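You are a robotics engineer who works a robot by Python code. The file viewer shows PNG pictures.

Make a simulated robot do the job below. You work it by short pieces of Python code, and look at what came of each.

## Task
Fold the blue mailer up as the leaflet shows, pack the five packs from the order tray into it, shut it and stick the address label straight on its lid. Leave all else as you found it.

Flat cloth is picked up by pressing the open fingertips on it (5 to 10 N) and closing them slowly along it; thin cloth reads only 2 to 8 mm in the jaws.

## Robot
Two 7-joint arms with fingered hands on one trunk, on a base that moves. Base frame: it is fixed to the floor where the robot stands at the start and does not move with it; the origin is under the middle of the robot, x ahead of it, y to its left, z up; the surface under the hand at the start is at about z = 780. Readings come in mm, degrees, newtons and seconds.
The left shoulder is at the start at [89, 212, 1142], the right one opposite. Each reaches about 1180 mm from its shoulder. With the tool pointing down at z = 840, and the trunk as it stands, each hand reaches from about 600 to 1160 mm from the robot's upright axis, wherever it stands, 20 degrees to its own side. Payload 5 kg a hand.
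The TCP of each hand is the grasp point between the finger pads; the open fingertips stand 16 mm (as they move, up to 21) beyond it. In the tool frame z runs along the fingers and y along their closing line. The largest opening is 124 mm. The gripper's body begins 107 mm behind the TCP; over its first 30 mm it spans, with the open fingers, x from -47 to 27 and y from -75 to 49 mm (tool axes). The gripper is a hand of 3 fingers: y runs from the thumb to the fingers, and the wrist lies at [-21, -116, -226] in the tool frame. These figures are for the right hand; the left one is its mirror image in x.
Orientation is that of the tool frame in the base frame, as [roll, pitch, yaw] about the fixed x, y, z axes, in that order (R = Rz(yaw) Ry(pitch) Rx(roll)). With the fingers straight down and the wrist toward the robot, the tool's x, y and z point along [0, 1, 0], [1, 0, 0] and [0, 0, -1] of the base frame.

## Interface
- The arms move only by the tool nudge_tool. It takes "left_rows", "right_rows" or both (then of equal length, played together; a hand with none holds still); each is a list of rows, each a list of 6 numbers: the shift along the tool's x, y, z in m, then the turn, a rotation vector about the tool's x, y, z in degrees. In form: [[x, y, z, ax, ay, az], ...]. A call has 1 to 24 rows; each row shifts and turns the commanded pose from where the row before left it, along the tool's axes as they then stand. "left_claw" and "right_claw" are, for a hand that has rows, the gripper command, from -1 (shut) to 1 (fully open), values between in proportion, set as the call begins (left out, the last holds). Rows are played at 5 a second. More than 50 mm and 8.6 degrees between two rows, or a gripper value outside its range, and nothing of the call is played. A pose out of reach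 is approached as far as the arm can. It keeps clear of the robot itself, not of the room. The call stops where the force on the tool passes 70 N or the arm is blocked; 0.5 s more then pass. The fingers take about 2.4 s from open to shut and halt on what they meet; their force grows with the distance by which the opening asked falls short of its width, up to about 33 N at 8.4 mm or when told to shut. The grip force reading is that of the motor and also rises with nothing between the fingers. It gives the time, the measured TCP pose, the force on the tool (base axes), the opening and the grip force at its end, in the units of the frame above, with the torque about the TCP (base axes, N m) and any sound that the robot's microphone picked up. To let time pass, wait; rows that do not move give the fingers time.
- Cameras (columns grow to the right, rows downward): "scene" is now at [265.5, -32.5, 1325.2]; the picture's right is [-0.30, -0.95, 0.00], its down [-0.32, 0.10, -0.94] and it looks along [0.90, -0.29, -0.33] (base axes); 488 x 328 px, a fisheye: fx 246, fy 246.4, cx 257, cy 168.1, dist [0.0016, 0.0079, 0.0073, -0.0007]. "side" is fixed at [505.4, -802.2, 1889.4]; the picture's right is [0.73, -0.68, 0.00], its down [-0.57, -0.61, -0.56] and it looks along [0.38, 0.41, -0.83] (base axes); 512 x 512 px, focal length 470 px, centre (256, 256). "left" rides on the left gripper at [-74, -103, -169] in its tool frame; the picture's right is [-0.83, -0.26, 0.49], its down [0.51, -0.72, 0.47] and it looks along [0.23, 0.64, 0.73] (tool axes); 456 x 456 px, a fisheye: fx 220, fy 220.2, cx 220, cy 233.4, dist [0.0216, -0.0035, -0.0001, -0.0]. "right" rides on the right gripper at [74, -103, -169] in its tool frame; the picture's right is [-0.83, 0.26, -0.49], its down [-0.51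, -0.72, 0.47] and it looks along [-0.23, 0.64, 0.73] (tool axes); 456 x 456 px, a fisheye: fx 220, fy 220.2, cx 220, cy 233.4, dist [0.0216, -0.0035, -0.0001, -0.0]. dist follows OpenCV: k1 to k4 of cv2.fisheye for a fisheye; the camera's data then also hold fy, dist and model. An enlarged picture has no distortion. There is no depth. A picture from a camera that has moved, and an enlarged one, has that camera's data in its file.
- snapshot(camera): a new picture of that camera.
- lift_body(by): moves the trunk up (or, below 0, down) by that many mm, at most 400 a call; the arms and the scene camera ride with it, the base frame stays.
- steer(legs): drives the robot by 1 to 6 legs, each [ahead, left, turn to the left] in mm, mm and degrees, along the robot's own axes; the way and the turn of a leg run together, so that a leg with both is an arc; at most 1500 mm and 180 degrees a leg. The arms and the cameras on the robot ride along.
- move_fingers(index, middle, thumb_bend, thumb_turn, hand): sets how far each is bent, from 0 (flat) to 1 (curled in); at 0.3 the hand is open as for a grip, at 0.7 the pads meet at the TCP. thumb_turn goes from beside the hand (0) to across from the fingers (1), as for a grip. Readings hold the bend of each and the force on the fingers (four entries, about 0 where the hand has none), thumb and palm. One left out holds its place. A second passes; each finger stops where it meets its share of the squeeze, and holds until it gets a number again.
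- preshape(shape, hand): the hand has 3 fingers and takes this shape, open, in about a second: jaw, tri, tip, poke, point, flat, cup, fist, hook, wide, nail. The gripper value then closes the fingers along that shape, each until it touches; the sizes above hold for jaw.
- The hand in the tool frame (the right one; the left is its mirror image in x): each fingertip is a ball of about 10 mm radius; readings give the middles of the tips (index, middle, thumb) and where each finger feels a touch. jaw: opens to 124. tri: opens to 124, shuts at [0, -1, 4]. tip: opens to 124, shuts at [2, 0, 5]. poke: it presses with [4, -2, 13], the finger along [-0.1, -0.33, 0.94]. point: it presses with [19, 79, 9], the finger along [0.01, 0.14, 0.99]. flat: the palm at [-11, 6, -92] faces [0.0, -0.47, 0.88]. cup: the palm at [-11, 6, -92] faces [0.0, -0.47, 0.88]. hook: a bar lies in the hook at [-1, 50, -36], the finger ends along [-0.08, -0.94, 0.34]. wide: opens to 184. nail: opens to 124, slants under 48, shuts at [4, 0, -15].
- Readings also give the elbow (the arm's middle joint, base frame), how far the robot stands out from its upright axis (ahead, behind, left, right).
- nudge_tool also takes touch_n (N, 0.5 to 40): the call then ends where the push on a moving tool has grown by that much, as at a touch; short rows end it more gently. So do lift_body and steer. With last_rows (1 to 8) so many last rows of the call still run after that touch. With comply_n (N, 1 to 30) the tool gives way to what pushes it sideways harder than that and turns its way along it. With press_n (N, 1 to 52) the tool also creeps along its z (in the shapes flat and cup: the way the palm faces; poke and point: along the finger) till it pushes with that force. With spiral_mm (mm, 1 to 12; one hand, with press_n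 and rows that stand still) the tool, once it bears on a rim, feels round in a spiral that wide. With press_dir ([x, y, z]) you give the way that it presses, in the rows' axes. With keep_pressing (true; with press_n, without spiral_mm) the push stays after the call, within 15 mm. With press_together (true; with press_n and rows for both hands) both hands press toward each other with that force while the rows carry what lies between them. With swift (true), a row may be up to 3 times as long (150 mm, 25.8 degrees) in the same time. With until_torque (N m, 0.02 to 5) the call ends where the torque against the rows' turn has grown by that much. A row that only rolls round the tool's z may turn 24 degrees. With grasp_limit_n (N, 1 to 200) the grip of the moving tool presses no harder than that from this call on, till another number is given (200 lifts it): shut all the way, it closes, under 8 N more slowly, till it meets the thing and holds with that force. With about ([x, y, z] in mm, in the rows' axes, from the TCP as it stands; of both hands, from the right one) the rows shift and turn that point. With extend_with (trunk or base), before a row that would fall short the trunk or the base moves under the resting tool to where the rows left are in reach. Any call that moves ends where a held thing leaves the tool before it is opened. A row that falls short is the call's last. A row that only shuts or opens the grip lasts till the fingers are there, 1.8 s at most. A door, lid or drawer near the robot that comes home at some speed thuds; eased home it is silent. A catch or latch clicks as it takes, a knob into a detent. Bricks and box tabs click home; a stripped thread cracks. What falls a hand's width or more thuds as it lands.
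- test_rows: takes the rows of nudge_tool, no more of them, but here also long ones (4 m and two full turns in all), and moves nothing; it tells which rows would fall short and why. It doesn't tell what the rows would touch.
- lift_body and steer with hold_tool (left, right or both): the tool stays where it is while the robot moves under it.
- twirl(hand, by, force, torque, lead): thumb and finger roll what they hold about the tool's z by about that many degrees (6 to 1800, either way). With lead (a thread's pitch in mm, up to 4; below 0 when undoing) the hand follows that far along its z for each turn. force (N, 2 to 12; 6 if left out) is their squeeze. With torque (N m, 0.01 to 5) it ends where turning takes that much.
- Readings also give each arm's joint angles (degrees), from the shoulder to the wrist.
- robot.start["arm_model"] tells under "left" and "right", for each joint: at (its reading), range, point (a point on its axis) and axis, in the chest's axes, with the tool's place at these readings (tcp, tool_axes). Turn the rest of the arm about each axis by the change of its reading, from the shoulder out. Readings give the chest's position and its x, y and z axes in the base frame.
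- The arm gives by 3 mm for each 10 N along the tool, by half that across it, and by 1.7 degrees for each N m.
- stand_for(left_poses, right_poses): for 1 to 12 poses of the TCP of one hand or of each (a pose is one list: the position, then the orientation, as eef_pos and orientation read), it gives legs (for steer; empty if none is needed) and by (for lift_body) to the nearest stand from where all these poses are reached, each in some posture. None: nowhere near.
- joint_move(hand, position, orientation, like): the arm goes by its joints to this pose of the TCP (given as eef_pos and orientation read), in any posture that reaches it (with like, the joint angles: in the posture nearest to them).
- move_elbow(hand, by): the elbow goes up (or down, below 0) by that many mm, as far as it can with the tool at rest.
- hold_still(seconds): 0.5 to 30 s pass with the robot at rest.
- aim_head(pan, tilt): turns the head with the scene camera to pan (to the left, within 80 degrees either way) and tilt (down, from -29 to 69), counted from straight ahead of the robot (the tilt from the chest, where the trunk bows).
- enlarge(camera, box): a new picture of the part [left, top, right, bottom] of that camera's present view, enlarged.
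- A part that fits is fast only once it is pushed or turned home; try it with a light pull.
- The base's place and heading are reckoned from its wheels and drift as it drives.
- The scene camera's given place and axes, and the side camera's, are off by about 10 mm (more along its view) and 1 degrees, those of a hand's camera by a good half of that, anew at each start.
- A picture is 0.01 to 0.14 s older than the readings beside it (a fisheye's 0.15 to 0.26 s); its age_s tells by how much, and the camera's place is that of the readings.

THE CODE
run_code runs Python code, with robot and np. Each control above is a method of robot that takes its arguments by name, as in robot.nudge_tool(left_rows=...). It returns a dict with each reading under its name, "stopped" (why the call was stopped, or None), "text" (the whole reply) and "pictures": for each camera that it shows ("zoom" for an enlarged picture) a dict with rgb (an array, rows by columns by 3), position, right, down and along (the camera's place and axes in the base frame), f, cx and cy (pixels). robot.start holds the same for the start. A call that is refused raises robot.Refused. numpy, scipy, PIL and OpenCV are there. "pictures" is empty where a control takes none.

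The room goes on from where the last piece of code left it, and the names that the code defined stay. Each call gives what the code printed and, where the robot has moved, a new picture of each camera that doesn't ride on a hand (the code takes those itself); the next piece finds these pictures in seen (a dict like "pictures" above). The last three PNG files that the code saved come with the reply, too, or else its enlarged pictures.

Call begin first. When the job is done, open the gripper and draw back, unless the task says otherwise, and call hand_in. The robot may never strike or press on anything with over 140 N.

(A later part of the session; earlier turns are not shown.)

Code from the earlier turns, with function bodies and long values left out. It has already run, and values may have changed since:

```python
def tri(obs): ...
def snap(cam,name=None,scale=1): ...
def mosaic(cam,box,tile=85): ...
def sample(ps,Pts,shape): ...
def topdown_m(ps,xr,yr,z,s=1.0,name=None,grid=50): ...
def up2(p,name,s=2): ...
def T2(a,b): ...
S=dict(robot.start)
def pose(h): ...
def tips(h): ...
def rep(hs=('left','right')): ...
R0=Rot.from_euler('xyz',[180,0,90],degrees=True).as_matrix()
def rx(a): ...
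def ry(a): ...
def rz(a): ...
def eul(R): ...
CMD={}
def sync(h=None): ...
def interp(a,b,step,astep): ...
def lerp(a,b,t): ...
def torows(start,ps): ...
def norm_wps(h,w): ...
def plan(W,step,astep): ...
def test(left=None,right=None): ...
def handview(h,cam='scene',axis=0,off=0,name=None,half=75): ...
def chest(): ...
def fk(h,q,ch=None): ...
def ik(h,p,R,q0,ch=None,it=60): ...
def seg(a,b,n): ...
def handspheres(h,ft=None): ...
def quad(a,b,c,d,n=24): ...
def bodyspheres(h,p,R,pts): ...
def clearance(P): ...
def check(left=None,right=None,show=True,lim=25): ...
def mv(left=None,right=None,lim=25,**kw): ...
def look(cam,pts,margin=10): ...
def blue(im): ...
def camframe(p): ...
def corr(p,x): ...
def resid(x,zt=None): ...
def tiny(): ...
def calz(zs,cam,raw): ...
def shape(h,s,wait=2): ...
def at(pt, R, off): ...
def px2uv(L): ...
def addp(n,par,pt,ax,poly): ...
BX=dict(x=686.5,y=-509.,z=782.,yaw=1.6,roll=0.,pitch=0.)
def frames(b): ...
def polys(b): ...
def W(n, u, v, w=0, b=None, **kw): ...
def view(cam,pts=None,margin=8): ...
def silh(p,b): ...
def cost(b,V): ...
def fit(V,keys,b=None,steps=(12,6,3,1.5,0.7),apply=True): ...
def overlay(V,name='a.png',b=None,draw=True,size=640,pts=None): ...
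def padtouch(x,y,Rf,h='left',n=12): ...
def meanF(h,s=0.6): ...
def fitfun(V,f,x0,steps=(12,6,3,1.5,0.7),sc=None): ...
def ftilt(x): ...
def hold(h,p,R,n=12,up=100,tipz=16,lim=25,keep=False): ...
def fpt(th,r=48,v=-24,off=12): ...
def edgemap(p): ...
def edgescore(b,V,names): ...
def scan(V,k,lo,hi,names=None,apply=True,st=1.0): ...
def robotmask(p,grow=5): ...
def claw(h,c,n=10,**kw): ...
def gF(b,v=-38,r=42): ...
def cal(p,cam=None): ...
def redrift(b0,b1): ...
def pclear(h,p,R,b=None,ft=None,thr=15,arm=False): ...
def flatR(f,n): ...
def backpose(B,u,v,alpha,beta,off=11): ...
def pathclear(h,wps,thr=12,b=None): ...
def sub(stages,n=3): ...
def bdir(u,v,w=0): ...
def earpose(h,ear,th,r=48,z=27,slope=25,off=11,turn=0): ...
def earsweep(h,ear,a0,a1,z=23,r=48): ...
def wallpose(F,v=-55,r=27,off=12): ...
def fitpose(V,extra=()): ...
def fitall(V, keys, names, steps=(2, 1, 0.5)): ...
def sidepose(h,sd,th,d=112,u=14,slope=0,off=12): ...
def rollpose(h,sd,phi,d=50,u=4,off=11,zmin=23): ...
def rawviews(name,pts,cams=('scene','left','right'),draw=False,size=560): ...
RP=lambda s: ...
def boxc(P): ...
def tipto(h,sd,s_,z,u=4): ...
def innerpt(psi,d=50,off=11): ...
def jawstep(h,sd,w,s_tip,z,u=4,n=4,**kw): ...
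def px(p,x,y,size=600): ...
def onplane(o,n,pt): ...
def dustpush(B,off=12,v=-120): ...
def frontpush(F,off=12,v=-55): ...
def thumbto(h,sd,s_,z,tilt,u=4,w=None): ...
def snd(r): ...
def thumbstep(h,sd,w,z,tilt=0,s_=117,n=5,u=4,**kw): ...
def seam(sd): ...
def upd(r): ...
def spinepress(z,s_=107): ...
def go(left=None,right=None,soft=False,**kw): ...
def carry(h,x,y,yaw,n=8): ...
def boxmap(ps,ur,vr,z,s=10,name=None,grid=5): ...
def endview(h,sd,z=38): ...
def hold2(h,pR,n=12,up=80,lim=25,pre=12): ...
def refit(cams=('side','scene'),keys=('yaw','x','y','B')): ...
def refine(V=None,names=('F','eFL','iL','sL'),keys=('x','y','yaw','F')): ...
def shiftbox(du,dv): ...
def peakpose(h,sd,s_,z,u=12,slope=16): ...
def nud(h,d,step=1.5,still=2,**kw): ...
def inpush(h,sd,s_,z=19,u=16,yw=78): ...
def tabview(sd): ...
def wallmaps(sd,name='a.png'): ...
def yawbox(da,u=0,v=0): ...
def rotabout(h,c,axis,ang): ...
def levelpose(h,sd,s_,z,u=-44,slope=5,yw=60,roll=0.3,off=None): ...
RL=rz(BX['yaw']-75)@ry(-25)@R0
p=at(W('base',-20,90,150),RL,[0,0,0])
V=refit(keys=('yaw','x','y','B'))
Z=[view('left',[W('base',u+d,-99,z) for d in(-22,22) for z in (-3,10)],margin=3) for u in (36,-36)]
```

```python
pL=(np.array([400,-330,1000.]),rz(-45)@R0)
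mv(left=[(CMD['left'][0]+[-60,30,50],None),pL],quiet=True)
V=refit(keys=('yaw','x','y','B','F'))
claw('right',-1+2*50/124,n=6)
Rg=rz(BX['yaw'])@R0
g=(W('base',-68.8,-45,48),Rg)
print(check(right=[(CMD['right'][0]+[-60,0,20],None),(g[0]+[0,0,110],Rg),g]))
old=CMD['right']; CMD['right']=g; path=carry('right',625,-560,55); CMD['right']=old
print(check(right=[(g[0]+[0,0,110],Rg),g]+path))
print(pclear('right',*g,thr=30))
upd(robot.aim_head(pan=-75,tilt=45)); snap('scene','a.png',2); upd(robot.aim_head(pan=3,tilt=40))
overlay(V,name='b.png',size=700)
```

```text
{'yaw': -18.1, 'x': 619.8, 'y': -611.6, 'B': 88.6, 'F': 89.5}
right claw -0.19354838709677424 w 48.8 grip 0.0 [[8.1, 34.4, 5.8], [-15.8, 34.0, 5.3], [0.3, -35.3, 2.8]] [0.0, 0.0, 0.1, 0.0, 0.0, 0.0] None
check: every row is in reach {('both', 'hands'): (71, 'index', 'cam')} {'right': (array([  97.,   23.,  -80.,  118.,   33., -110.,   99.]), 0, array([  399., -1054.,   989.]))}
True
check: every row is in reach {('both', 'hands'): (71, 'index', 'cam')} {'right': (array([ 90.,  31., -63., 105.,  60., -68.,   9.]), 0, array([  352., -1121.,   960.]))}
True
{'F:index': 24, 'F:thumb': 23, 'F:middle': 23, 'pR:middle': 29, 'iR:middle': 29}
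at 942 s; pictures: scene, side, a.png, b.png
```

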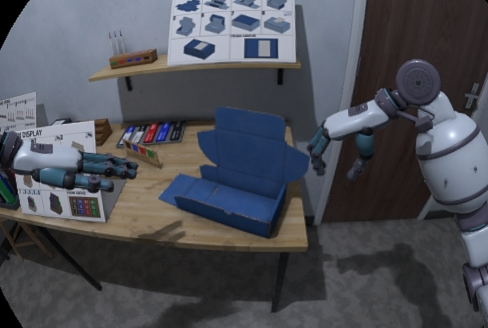

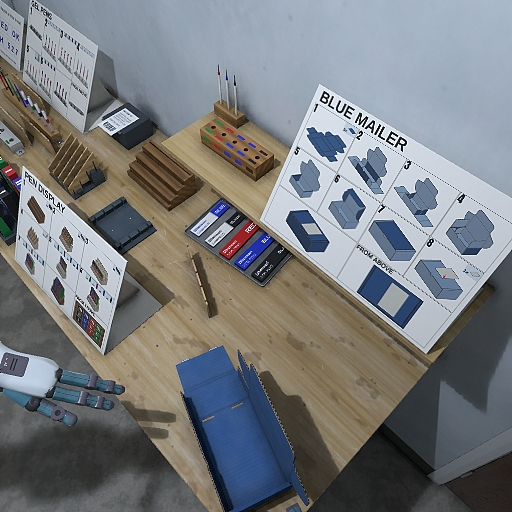

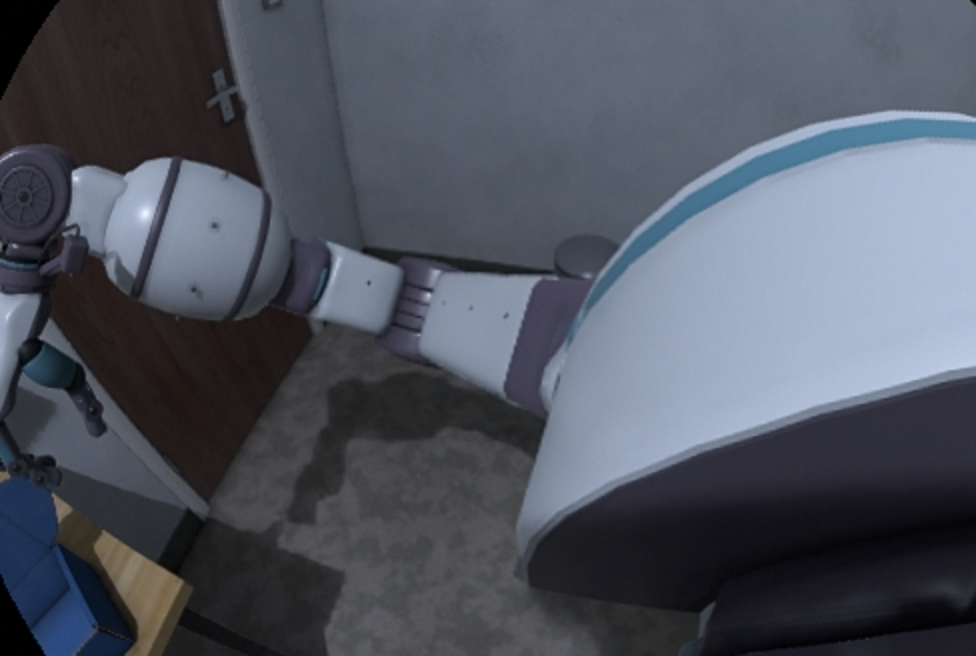

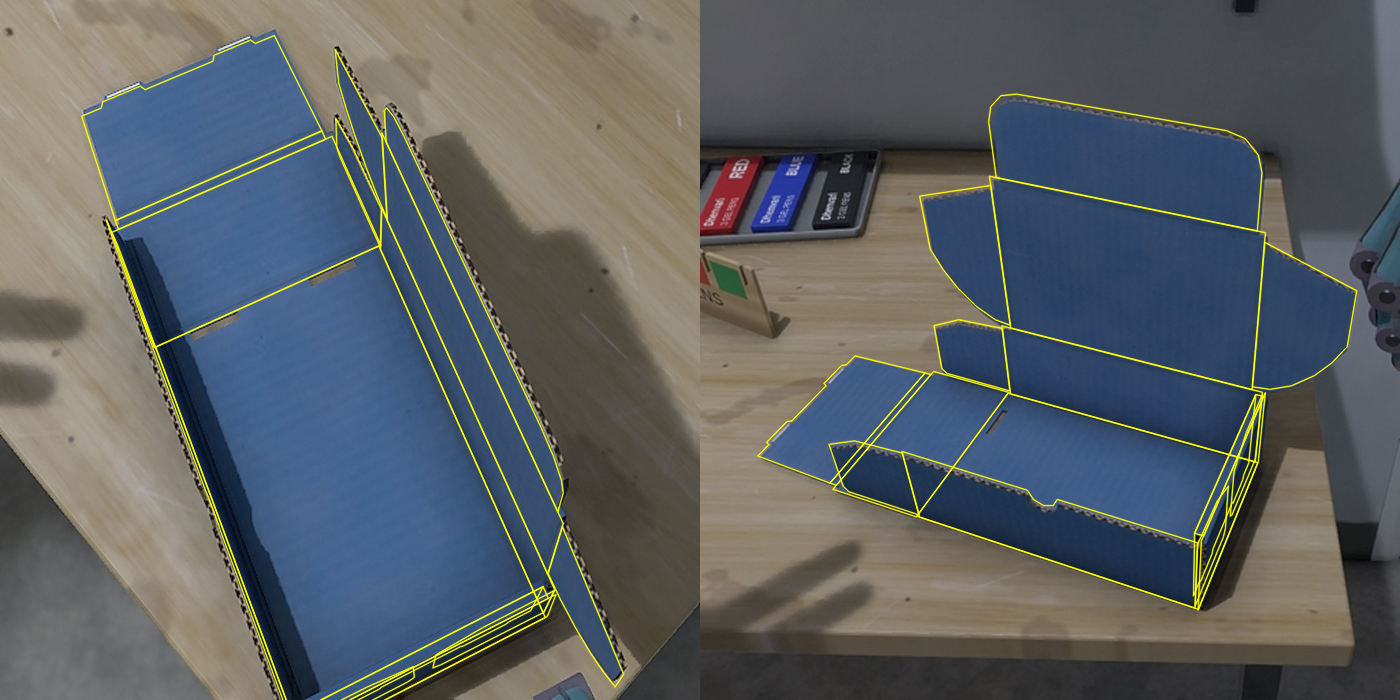

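```python
mv(right=[(CMD['right'][0]+[-60,0,20],None),(g[0]+[0,0,110],Rg)],quiet=True)
mv(right=(g[0]+[0,0,0],Rg),step=12,quiet=True)
claw('right',-1,n=12,grasp_limit_n=20); print(meanF('right'), boxc(tips('right')).round(1))
path=carry('right',625,-560,55,n=10)
mv(right=path,step=12,astep=3)
BX.update(x=625,y=-560,yaw=55)
V=refit(keys=('yaw','x','y','B'))
overlay(V,name='b.png',size=700)
```

```text
right claw -1 w 0.7 grip 20.5 [[6.5, 5.7, 3.0], [-15.8, 6.0, 4.6], [-0.3, -12.1, 3.7]] [8.8, 8.2, 0.1, 0.0, 17.0, 0.0] None
[-0.1 -0.9 -0.3] [[-62.8 -36.4  43.4]
 [-62.9 -61.   42.9]
 [-81.1 -45.7  43.7]]
t 960.4 stopped: None []
  right pos [ 622.3 -643.2  829.6] ori [179.9   0.5 145.3] F [ 1.3 -0.4  0.5] T [0.02, -0.05, -0.03] w 0.9 ff [10.6, 7.2, 0.0, 0.1, 17.6, 0.0] elbow [  392.2 -1147.1  1133.7] q [117.3  34.8 -98.4 105.   70.2 -45.2  21.2]
   err right [-0.1 -1.  -0.4] 0.6
{'yaw': 47.4, 'x': 636.6, 'y': -562.0, 'B': 88.2}
at 960 s; pictures: scene, side, b.png
```

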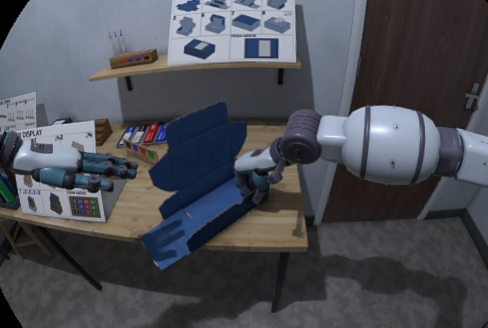

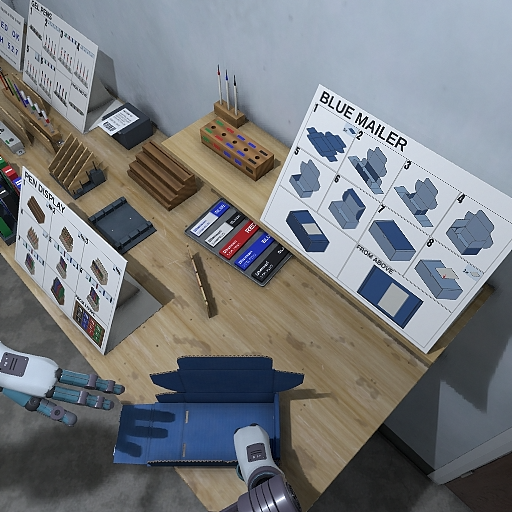

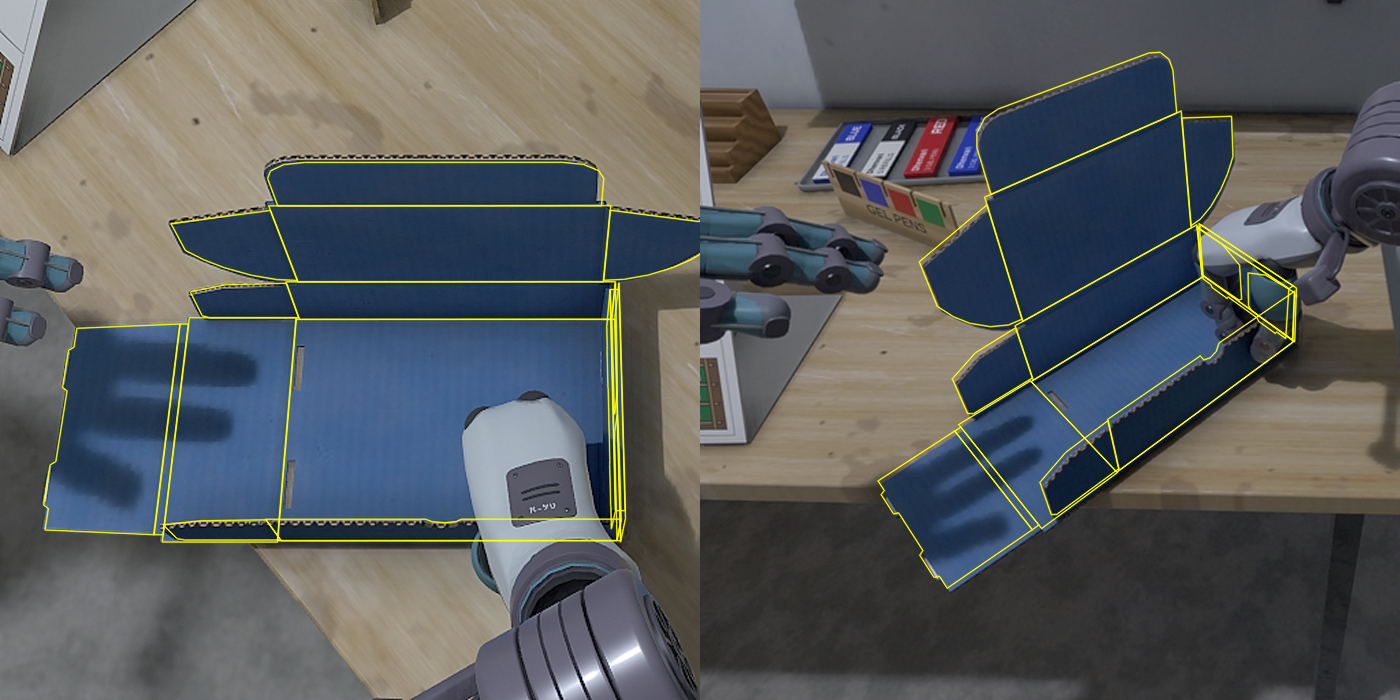

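```python
path=carry('right',622,-565,56,n=3)
mv(right=path,step=6,astep=2,quiet=True)
BX.update(x=622,y=-565,yaw=56)
claw('right',-1+2*45/124,n=8,grasp_limit_n=200)
mv(right=(CMD['right'][0]+[0,0,110],None),step=15,quiet=True)
mv(right=(CMD['right'][0]+[-30,-90,30],None),step=20,quiet=True)
V=refit(keys=('yaw','x','y','B','F'))
overlay(V,name='b.png',size=700)
```

```text
right claw -0.27419354838709675 w 44.8 grip 0.1 [[9.4, 31.3, 5.0], [-16.0, 32.2, 4.4], [0.1, -33.8, 2.9]] [0.0, 0.1, 0.0, 0.0, 0.0, 0.0] None
{'yaw': 56.0, 'x': 621.5, 'y': -564.7, 'B': 88.8, 'F': 92.3}
at 969 s; pictures: scene, side, b.png
```

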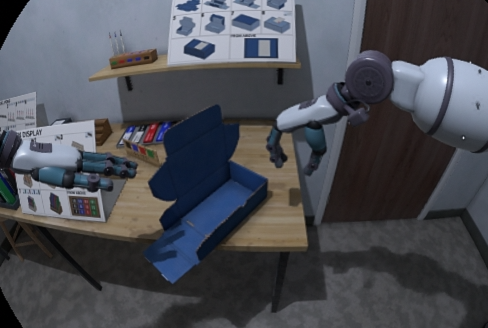

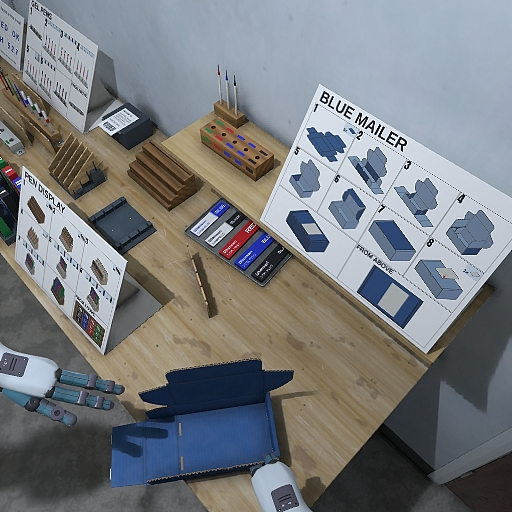

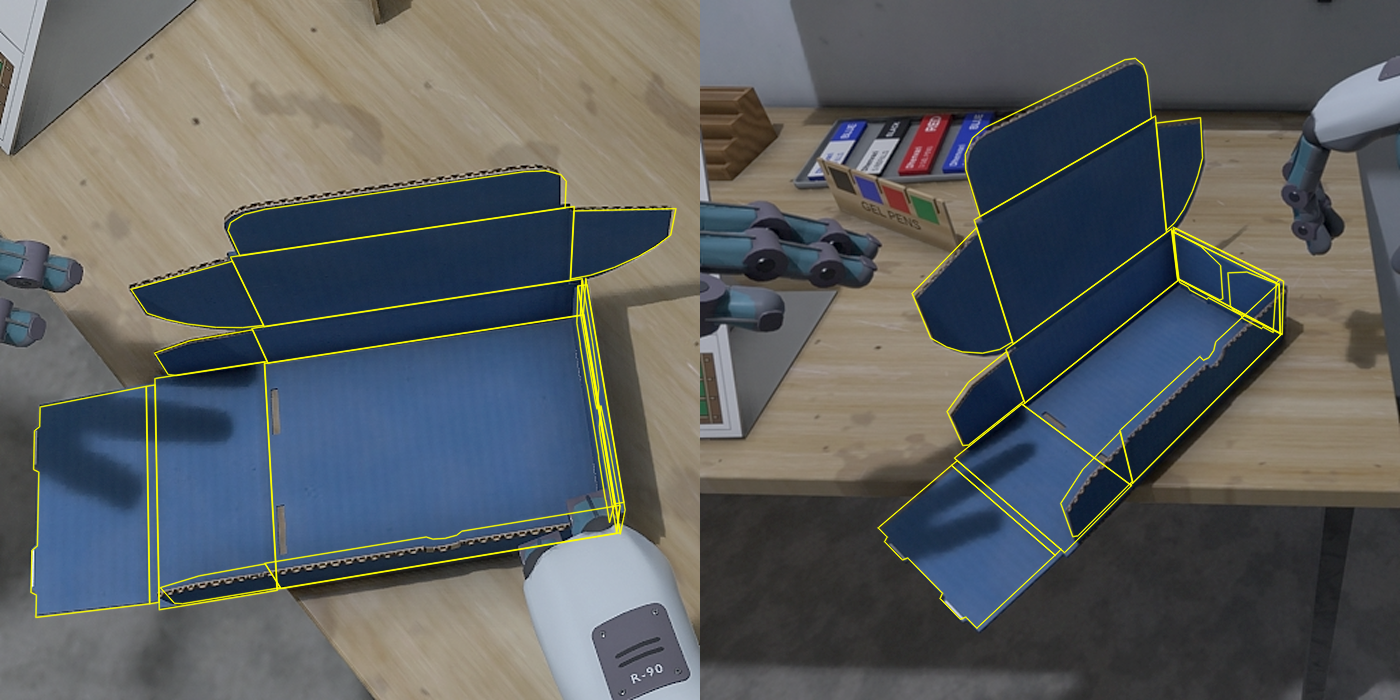

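```python
BX['F']=89; V=[view('side'),view('scene')]; scan(V,'F',78,96); b0=dict(BX)
print(S['robot x, y, heading'],CMD['right'][0])
mv(right=(np.array([400,-1080,1010.]),rz(35)@R0),quiet=True)
shape('right','flat')
r=upd(robot.steer(legs=[[0,0,41],[-91,-300,0]])); sync(); print(r['stopped'],S['robot x, y, heading']); rep()
upd(robot.aim_head(pan=-3,tilt=40))
V=[view('scene')]
overlay([view('side')]+V,name='b.png',size=700)
```

```text
F 86.0 per view [80. 84.] [1.4 1.5]
[-95.7, -686.5, -0.5] [ 590.  -736.4  970. ]
right flat [[15.5, 119.2, -29.9], [-14.9, 131.1, -23.4], [51.2, 69.5, -58.0]]
None [25.9, -976.6, 40.4]
t 980.3 stopped: None []
  left pos [ 170.4 -381.5  999.9] ori [-179.8    0.2   86.1] F [-0.7  0.3  0.4] T [-0.01, 0.01, 0.0] w 0.0 ff [0.0, 0.0, 0.1, 0.0, 0.0, 0.0] elbow [-377.3 -431.6 1269.6] q [ 69.3 105.5 -35.7 134.2 108.9 -47.2 -13.4]
  right pos [ 666.8 -949.  1012. ] ori [-179.8    0.2  166.5] F [-0.9  0.1 -0.4] T [-0.02, 0.0, 0.01] w 0.0 ff [0.0, 0.0, 0.0, 0.0, 0.0, 0.0] elbow [  507.5 -1473.7  1167.8] q [127.5  99.3 -84.3 133.   98.1 -61.8  -2.4]
at 981 s; pictures: scene, side, b.png
```

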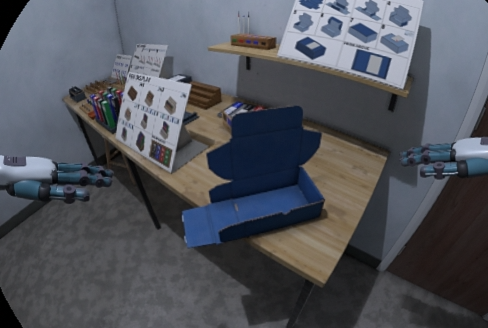

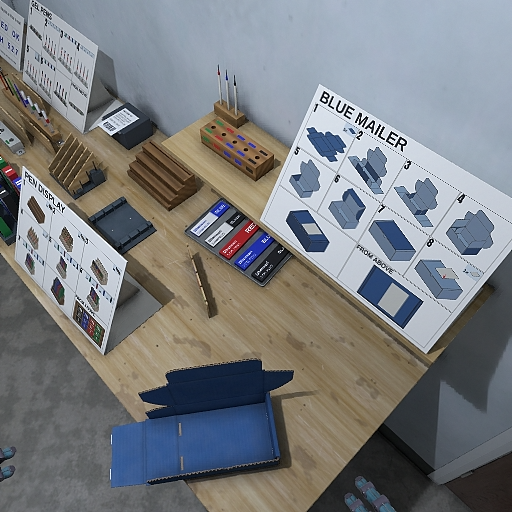

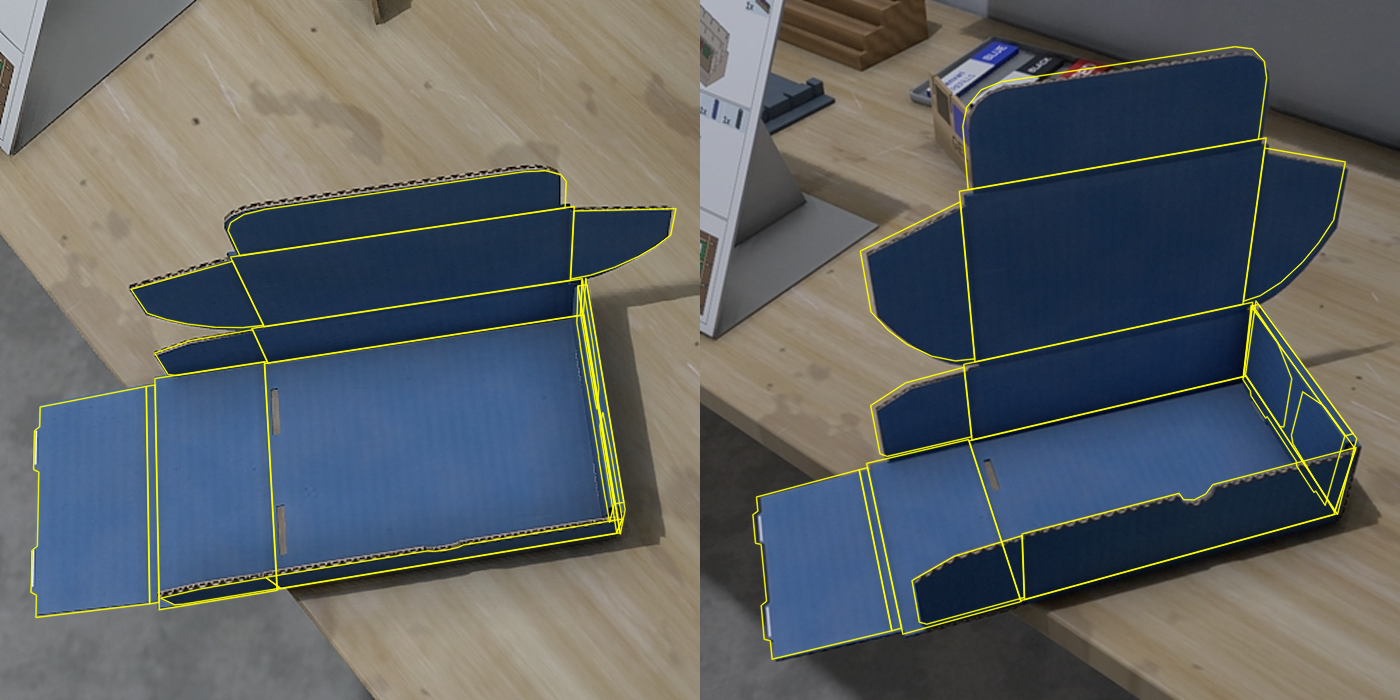

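```python
BX['F']=88; b0=dict(BX)
Vs=view('side'); fitall([Vs],['x','y','yaw','F'],['F','eFL','iL','sL','base','B','eBL'],steps=(1,0.5)); b0=dict(BX)
V=[view(c) for c in('scene','left','right')]
x,b=fitfun(V,lambda x:dict(BX,x=x[0],y=x[1],yaw=x[2]),[BX['x'],BX['y'],BX['yaw']],steps=(6,3,1.5,0.7),sc=[1,1,0.3]); print(x)
BX.update(b); redrift(b0,BX)
overlay(V,name='b.png',size=580)
```

```text
{'x': 620.7, 'y': -565.5, 'yaw': 55.6, 'F': 88.5}
[ 620.4 -568.    55.6]
drift yaw 0.06262893493887134 shift -0.2382925199882493 -2.463141186928624
at 981 s; pictures: b.png
```

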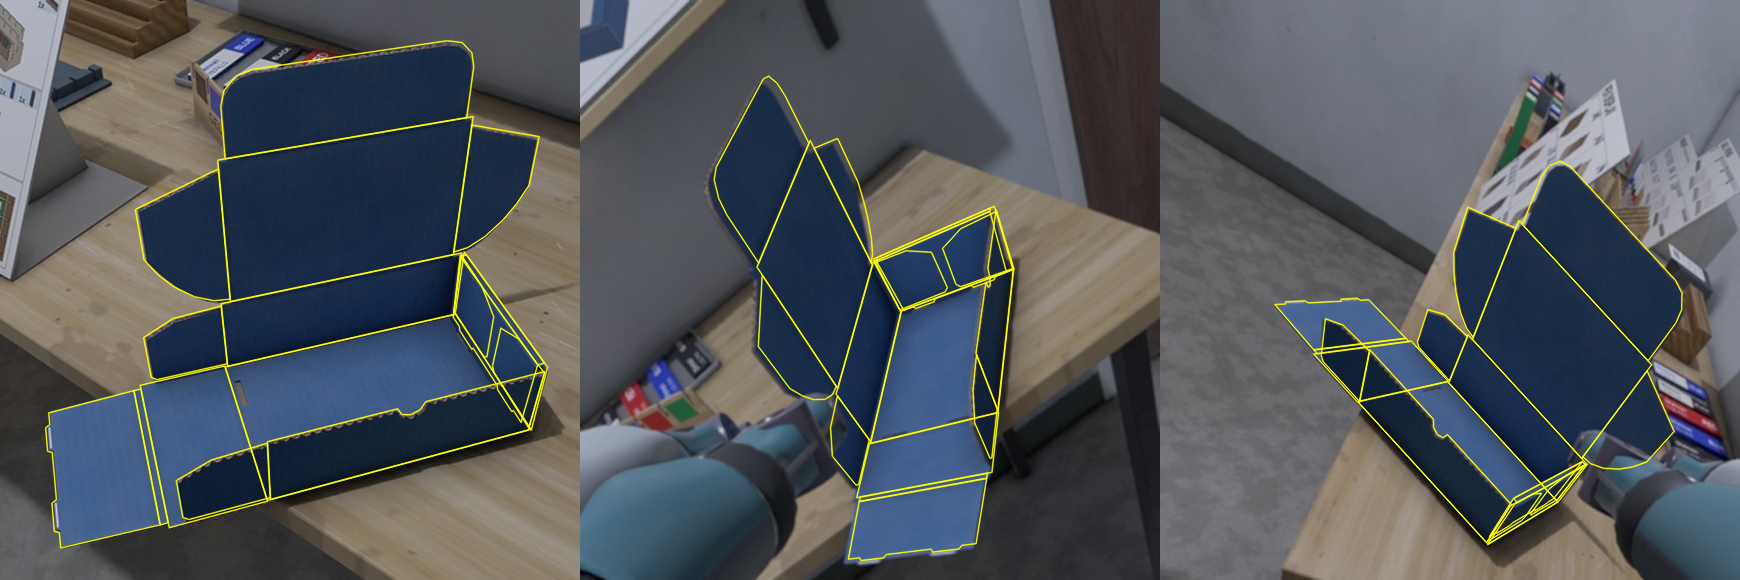

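```python
ftR=np.array(S['right_fingertips']); ftL=np.array(S['left_fingertips']); print(ftL,ftR)
RH=rz(BX['yaw']+62)@ry(25)@R0
H=at(W('base',22,-5,8),RH,ftR[1])
print(boxc(H[0]+ftR@RH.T).round(0), pclear('right',*H,thr=30))
print(check(right=[(H[0]+[0,0,110],RH),H]))
for ear in('eBL','eFL'):
    for th in(-10,0,30,60,90,125):
        p,R=earpose('left',ear,th,z=23); print(ear,th,boxc(p+ftL@R.T).round(0).tolist(),pclear('left',p,R,b=dict(BX,**{ear:max(th,0)}),thr=12))
    p,R=earpose('left',ear,-12,z=23)
    print(check(left=[(p+bdir(0,70,40),R),(p,R)]+[earpose('left',ear,t,z=23) for t in(0,40,90,125)]))
```

```text
[[-16.4 119.4 -31.3]
 [ 14.7 130.6 -24.3]
 [-51.   68.9 -58.1]] [[ 15.5 119.2 -29.9]
 [-14.9 131.1 -23.4]
 [ 51.2  69.5 -58. ]]
[[ -9.   2.  19.]
 [ 22.  -5.   8.]
 [-56. -10.  65.]] {'base:index': 8, 'base:middle': -3, 'F:thumb': 3}
check: every row is in reach {} {'right': (array([117.,  48., -94., 102.,  90., -72., -24.]), 0, array([  708., -1112.,  1134.]))}
True
eBL -10 [[89.0, 148.0, 56.0], [88.0, 150.0, 23.0], [89.0, 186.0, 112.0]] {'eBL:index': 8, 'eBL:middle': 8}
eBL 0 [[81.0, 151.0, 57.0], [80.0, 152.0, 23.0], [81.0, 188.0, 112.0]] {'eBL:index': 0, 'eBL:middle': 0}
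eBL 30 [[55.0, 150.0, 57.0], [54.0, 151.0, 23.0], [55.0, 187.0, 113.0]] {'eBL:index': 0, 'eBL:middle': 0}
eBL 60 [[34.0, 137.0, 58.0], [33.0, 138.0, 24.0], [33.0, 174.0, 113.0]] {'eBL:index': -1, 'eBL:middle': 0}
eBL 90 [[22.0, 114.0, 58.0], [21.0, 115.0, 24.0], [22.0, 151.0, 113.0]] {'eBL:index': -1, 'eBL:middle': 0}
eBL 125 [[24.0, 85.0, 58.0], [23.0, 86.0, 24.0], [24.0, 122.0, 113.0]] {'eBL:index': -1, 'eBL:middle': 0}
check: every row is in reach {('left', 'table'): (51, 'palm')} {'left': (array([ 68.,  44., -41.,  97., 118., -73.,  27.]), 0, array([ -72., -369.,  892.]))}
True
eFL -10 [[-88.0, 148.0, 56.0], [-89.0, 150.0, 22.0], [-88.0, 186.0, 112.0]] {'eFL:index': 5, 'eFL:middle': 5}
eFL 0 [[-80.0, 151.0, 56.0], [-80.0, 152.0, 23.0], [-80.0, 188.0, 112.0]] {'eFL:index': -2, 'eFL:middle': -3}
eFL 30 [[-54.0, 150.0, 57.0], [-55.0, 151.0, 23.0], [-54.0, 187.0, 113.0]] {'eFL:index': -2, 'eFL:middle': 0}
eFL 60 [[-32.0, 137.0, 58.0], [-33.0, 138.0, 24.0], [-33.0, 174.0, 113.0]] {'eFL:index': -2, 'eFL:middle': 0}
eFL 90 [[-20.0, 114.0, 58.0], [-21.0, 115.0, 24.0], [-21.0, 151.0, 114.0]] {'eFL:index': -1, 'eFL:middle': 0}
eFL 125 [[-23.0, 84.0, 58.0], [-24.0, 86.0, 24.0], [-23.0, 122.0, 113.0]] {'eFL:index': 0, 'eFL:middle': 0}
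check: every row is in reach {('left', 'table'): (61, 'palm')} {'left': (array([ 69.,  50., -49., 104., 122., -65.,  27.]), 0, array([-107., -353.,  923.]))}
True
at 981 s; pictures: scene, side
```

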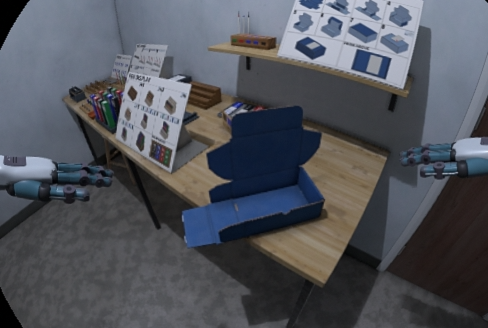

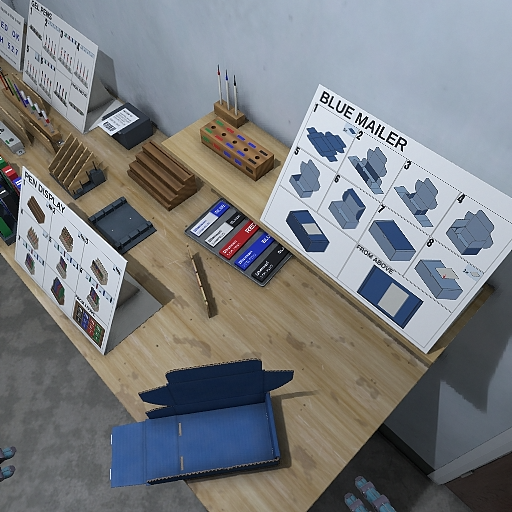

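```python
H=at(W('base',28,-5,8),RH,ftR[1])
hold2('right',H,n=14,up=110)
p,R=earpose('left','eBL',-14,z=23)
mv(left=[(p+bdir(0,80,40),R),(p+bdir(0,40,0),R),(p,R)],quiet=True,step=20)
earsweep('left','eBL',-14,120)
V=[view('side'),view('scene')]
overlay(V,name='b.png',size=700,b=dict(BX,eBL=120))
```

```text
hold right [2.2, -6.4, 14.3] [[-2.0, 3.0, 18.0], [29.0, -4.0, 8.0], [-50.0, -11.0, 63.0]]
eBL 120 None [-0.7  0.1 -1. ] [0.8, 0.1, 0.1, 0.0, 0.0, 0.0] [[-21.5, 130.2, -29.3], None, None]
at 1002 s; pictures: scene, side, b.png
```

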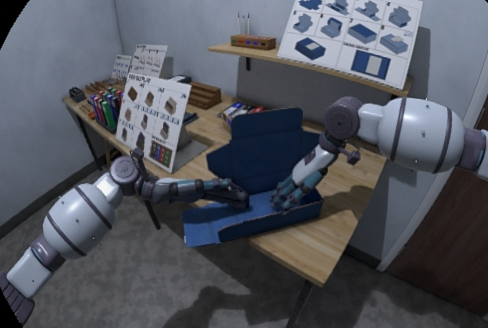

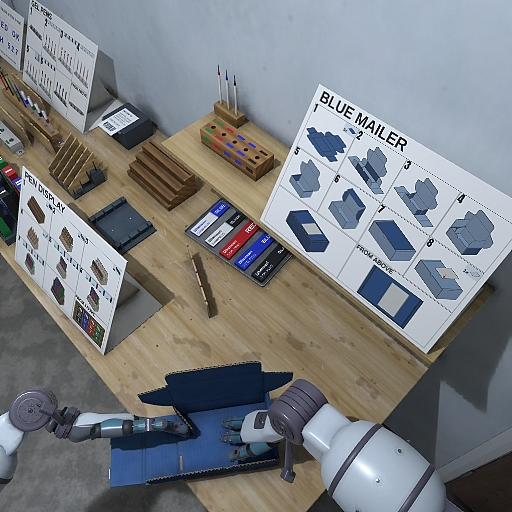

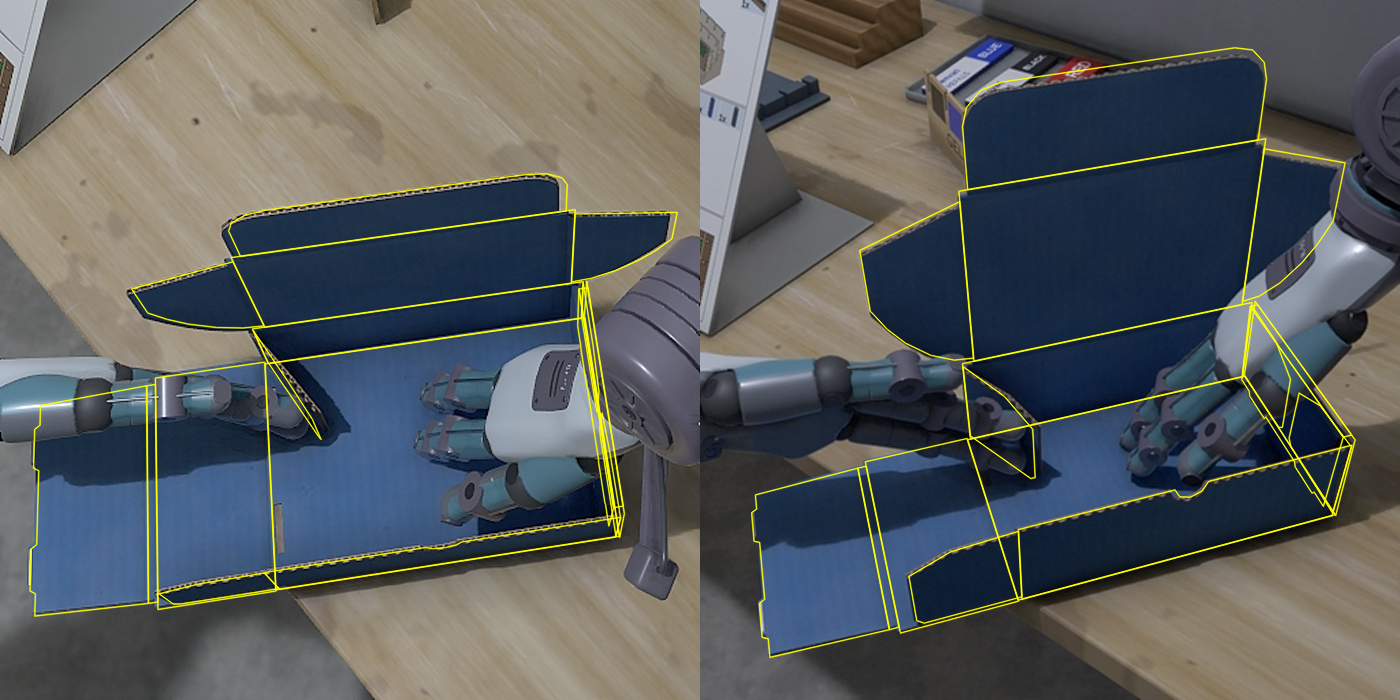

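```python
earsweep('left','eBL',120,124)
mv(left=(CMD['left'][0]+bdir(0,105,0),None),step=10,quiet=True)
p,R=earpose('left','eFL',-16,z=23)
mv(left=[(p+bdir(0,50,0),R),(p,R)],quiet=True,step=20)
V=[view('side'),view('scene')]; scan(V,'eBL',60,110)
earsweep('left','eFL',-16,124)
V2=[view('side')]; scan(V2,'eFL',100,140)
mv(left=(CMD['left'][0]+bdir(0,125,0),None),step=10,quiet=True)
V=[view('side'),view('scene'),view('left')]; scan(V,'eFL',60,110); scan(V,'eBL',60,110)
overlay(V2+V[:2],name='b.png',size=580)
```

```text
eBL 124 None [-0.7  0.3  0.2] [0.7, 0.0, 0.1, 0.1, 0.0, 0.1] [[-18.5, 129.0, -28.2], None, None]
eBL 89.0 per view [91. 89.] [1.6 1.5]
eFL 124 None [-0.1  0.  -0.1] [0.0, 0.8, 0.0, 0.0, 0.1, 0.0] [None, [12.5, 133.5, -16.1], None]
eFL 125.0 per view [125.] [1.5]
eFL 85.0 per view [86. 98. 89.] [1.6 1.9 1.3]
eBL 89.0 per view [91. 94. 84.] [1.6 1.4 1.3]
at 1019 s; pictures: scene, side, b.png
```

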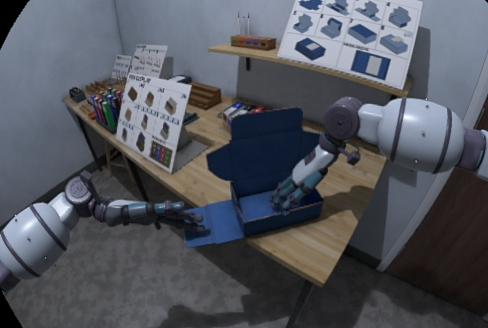

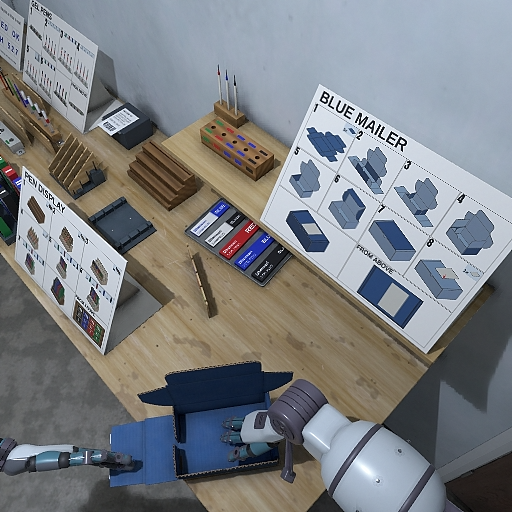

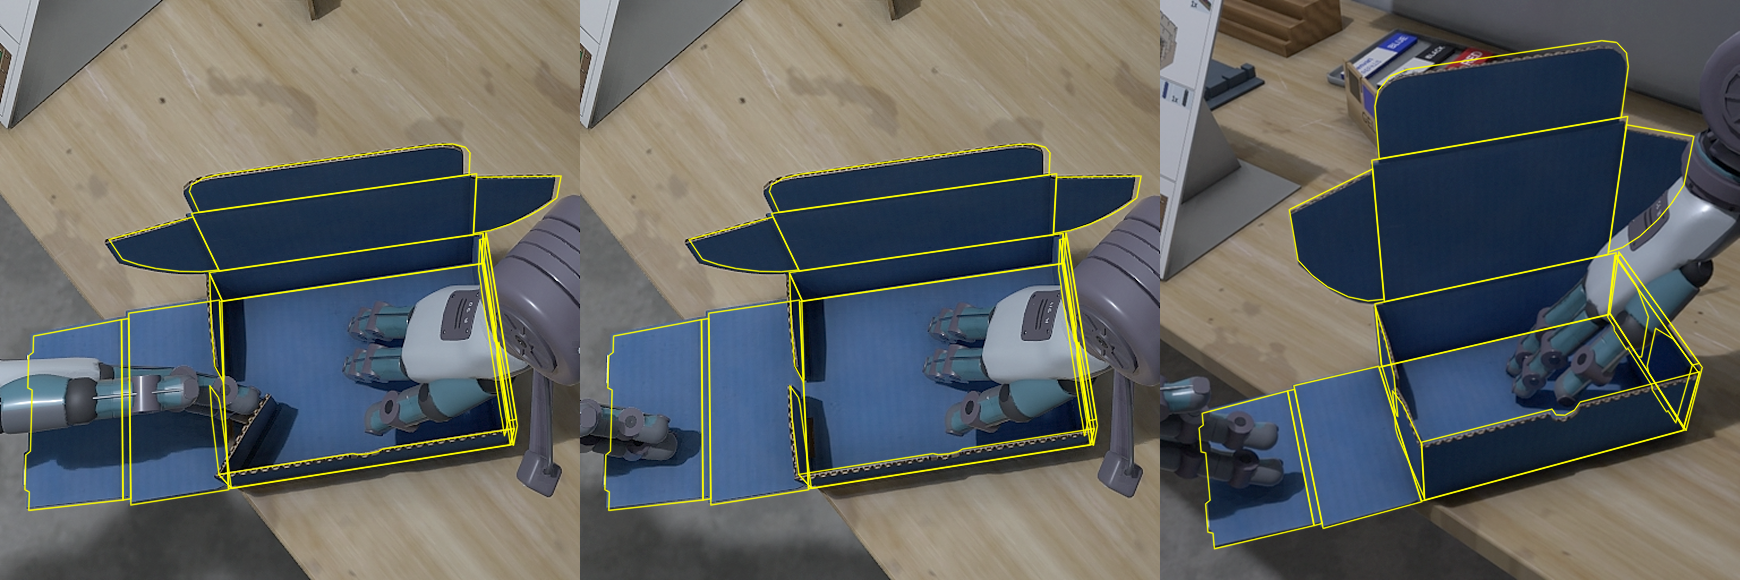

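```python
mv(left=(CMD['left'][0]+bdir(40,70,10),None),step=15,quiet=True)
pts=[W('base',u,104,z) for u in(-75,75) for z in(0,80)]
V=[view(c,pts,margin=6) for c in('side','scene','left')]
Vw=[view('side'),view('scene')]
fitall(V+Vw,['x','y','yaw','F','B','eFL','eBL'],['F','eFL','eBL','iL','sL','B','lid','dL'],steps=(2,1,0.5))
overlay(V,name='a.png',size=580,draw=False); overlay(V,name='b.png',size=580)
```

```text
{'x': 619.6, 'y': -566.8, 'yaw': 55.3, 'F': 84.8, 'B': 90.7, 'eFL': 86.7, 'eBL': 90.8}
at 1020 s; pictures: scene, side, a.png, b.png
```

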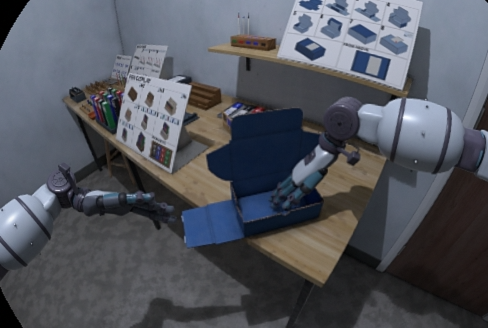

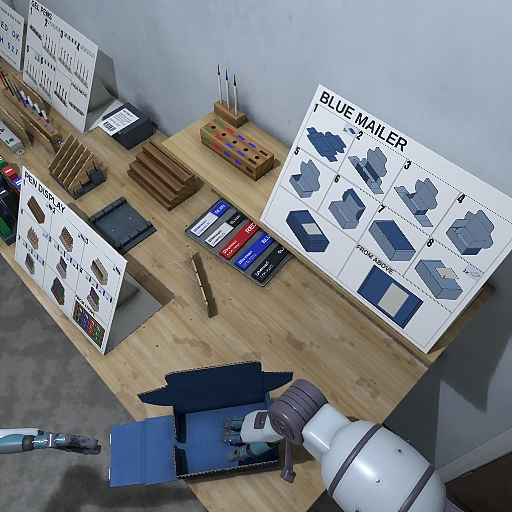

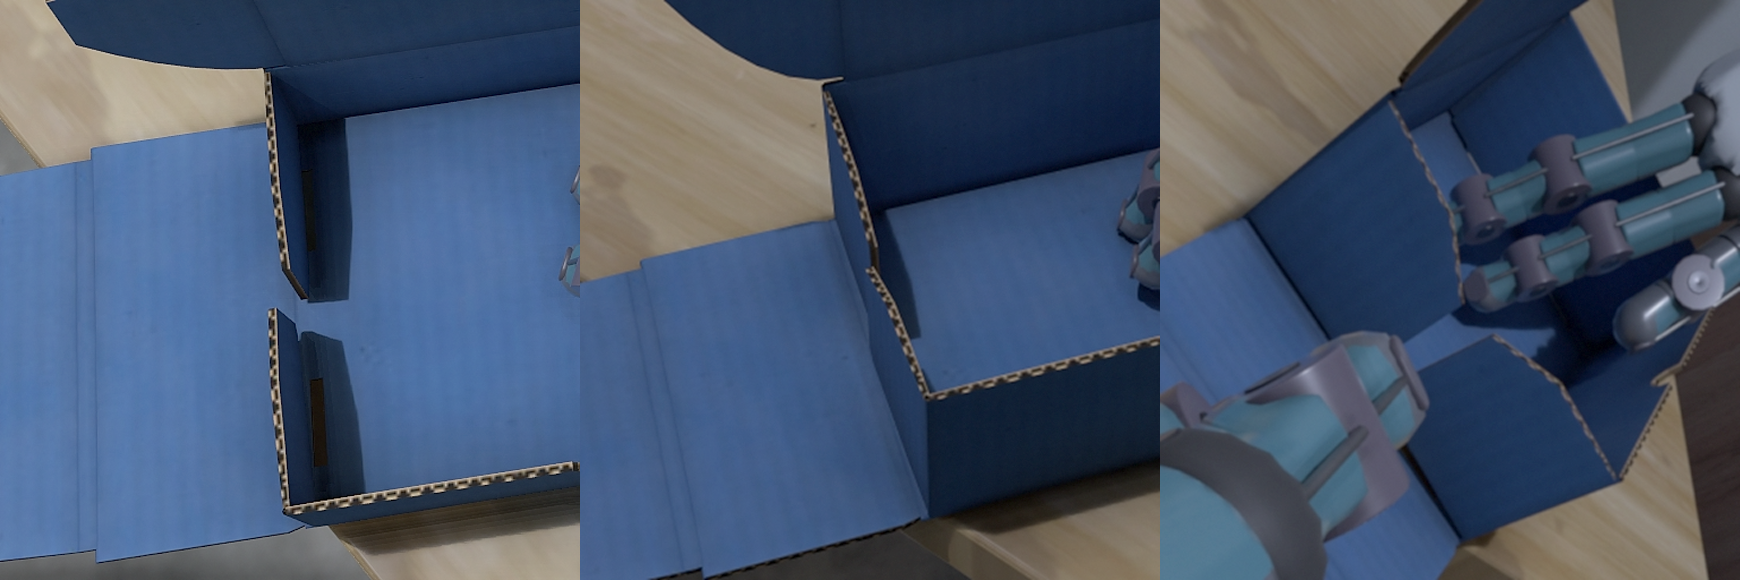

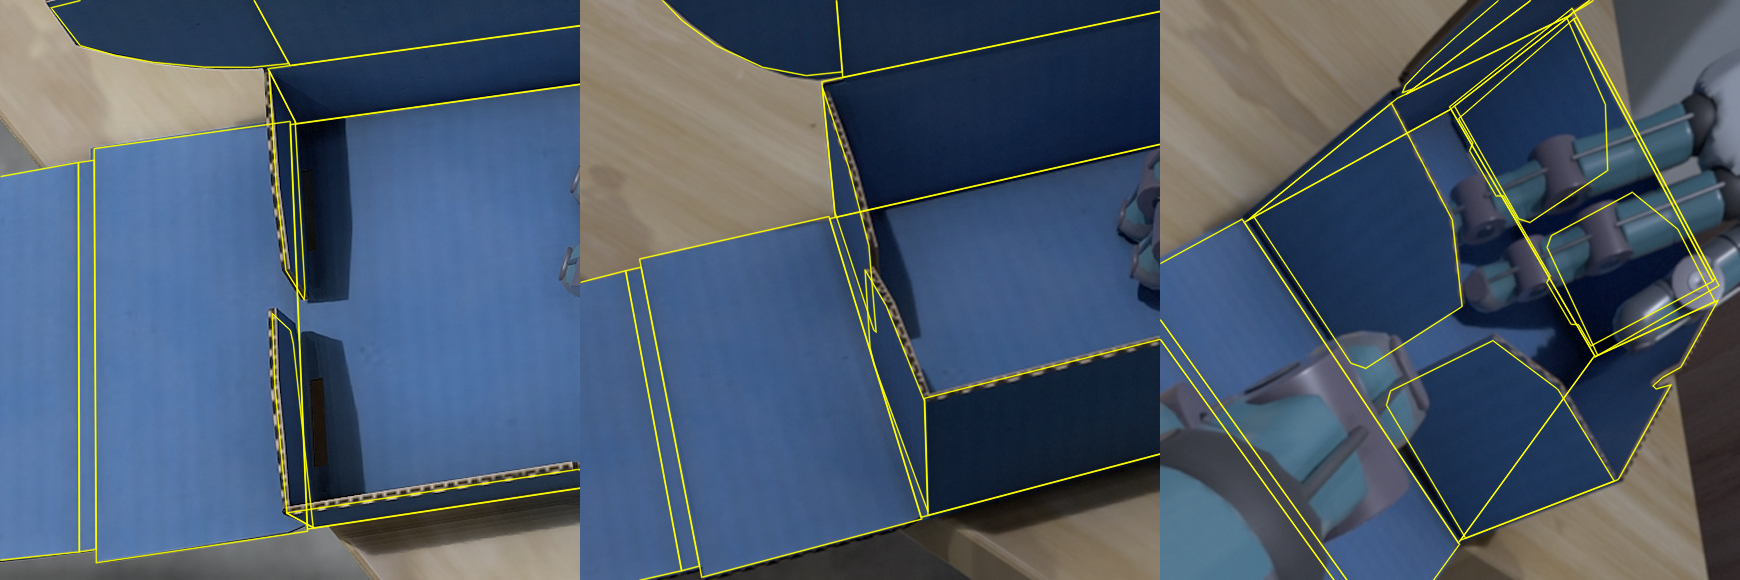

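```python
Re=earpose('left','eFL',0)[1]
def fpushL(F,off=11.5,v=72,z=54): return at(W('F',-68.8-z,v,-off,F=F),Re,ftL[0])
p0=fpushL(70)
mv(left=[(p0[0]+bdir(-5,200,0),Re),p0],quiet=True,step=20)
r=mv(left=fpushL(88),step=3,quiet=True,soft=True,touch_n=6)
for F in(90,92,94):
    r=go(left=fpushL(F),step=1.5,still=2,quiet=True,soft=True); print(F,np.array(S['left_mean force'])@rz(BX['yaw']),S['left_finger forces'],boxc(tips('left'))[0])
    if S['left_finger forces'][0]>2.5: break
go(left=p0,step=5,quiet=True)
mv(left=(p0[0]+bdir(-5,220,0),Re),quiet=True,step=20)
V=[view(c,pts,margin=6) for c in('side','scene','left')]
Vw=[view('side'),view('scene')]
fitall(V+Vw,['x','y','yaw','F','B','eFL','eBL'],['F','eFL','eBL','iL','sL','B','lid','dL'],steps=(2,1,0.5))
overlay(V,name='b.png',size=580)
```

```text
90 [-3.   1.4 -0. ] [2.5, 0.1, 0.1, 0.0, 0.0, 0.0] [-81.5  74.2  53.7]
92 [-3.2  2.  -0. ] [5.1, 0.0, 0.1, 0.1, 0.0, 0.0] [-81.3  73.6  55.2]
{'x': 622.0, 'y': -563.1, 'yaw': 52.8, 'F': 80.3, 'B': 90.6, 'eFL': 86.1, 'eBL': 91.9}
at 1033 s; pictures: scene, side, b.png
```

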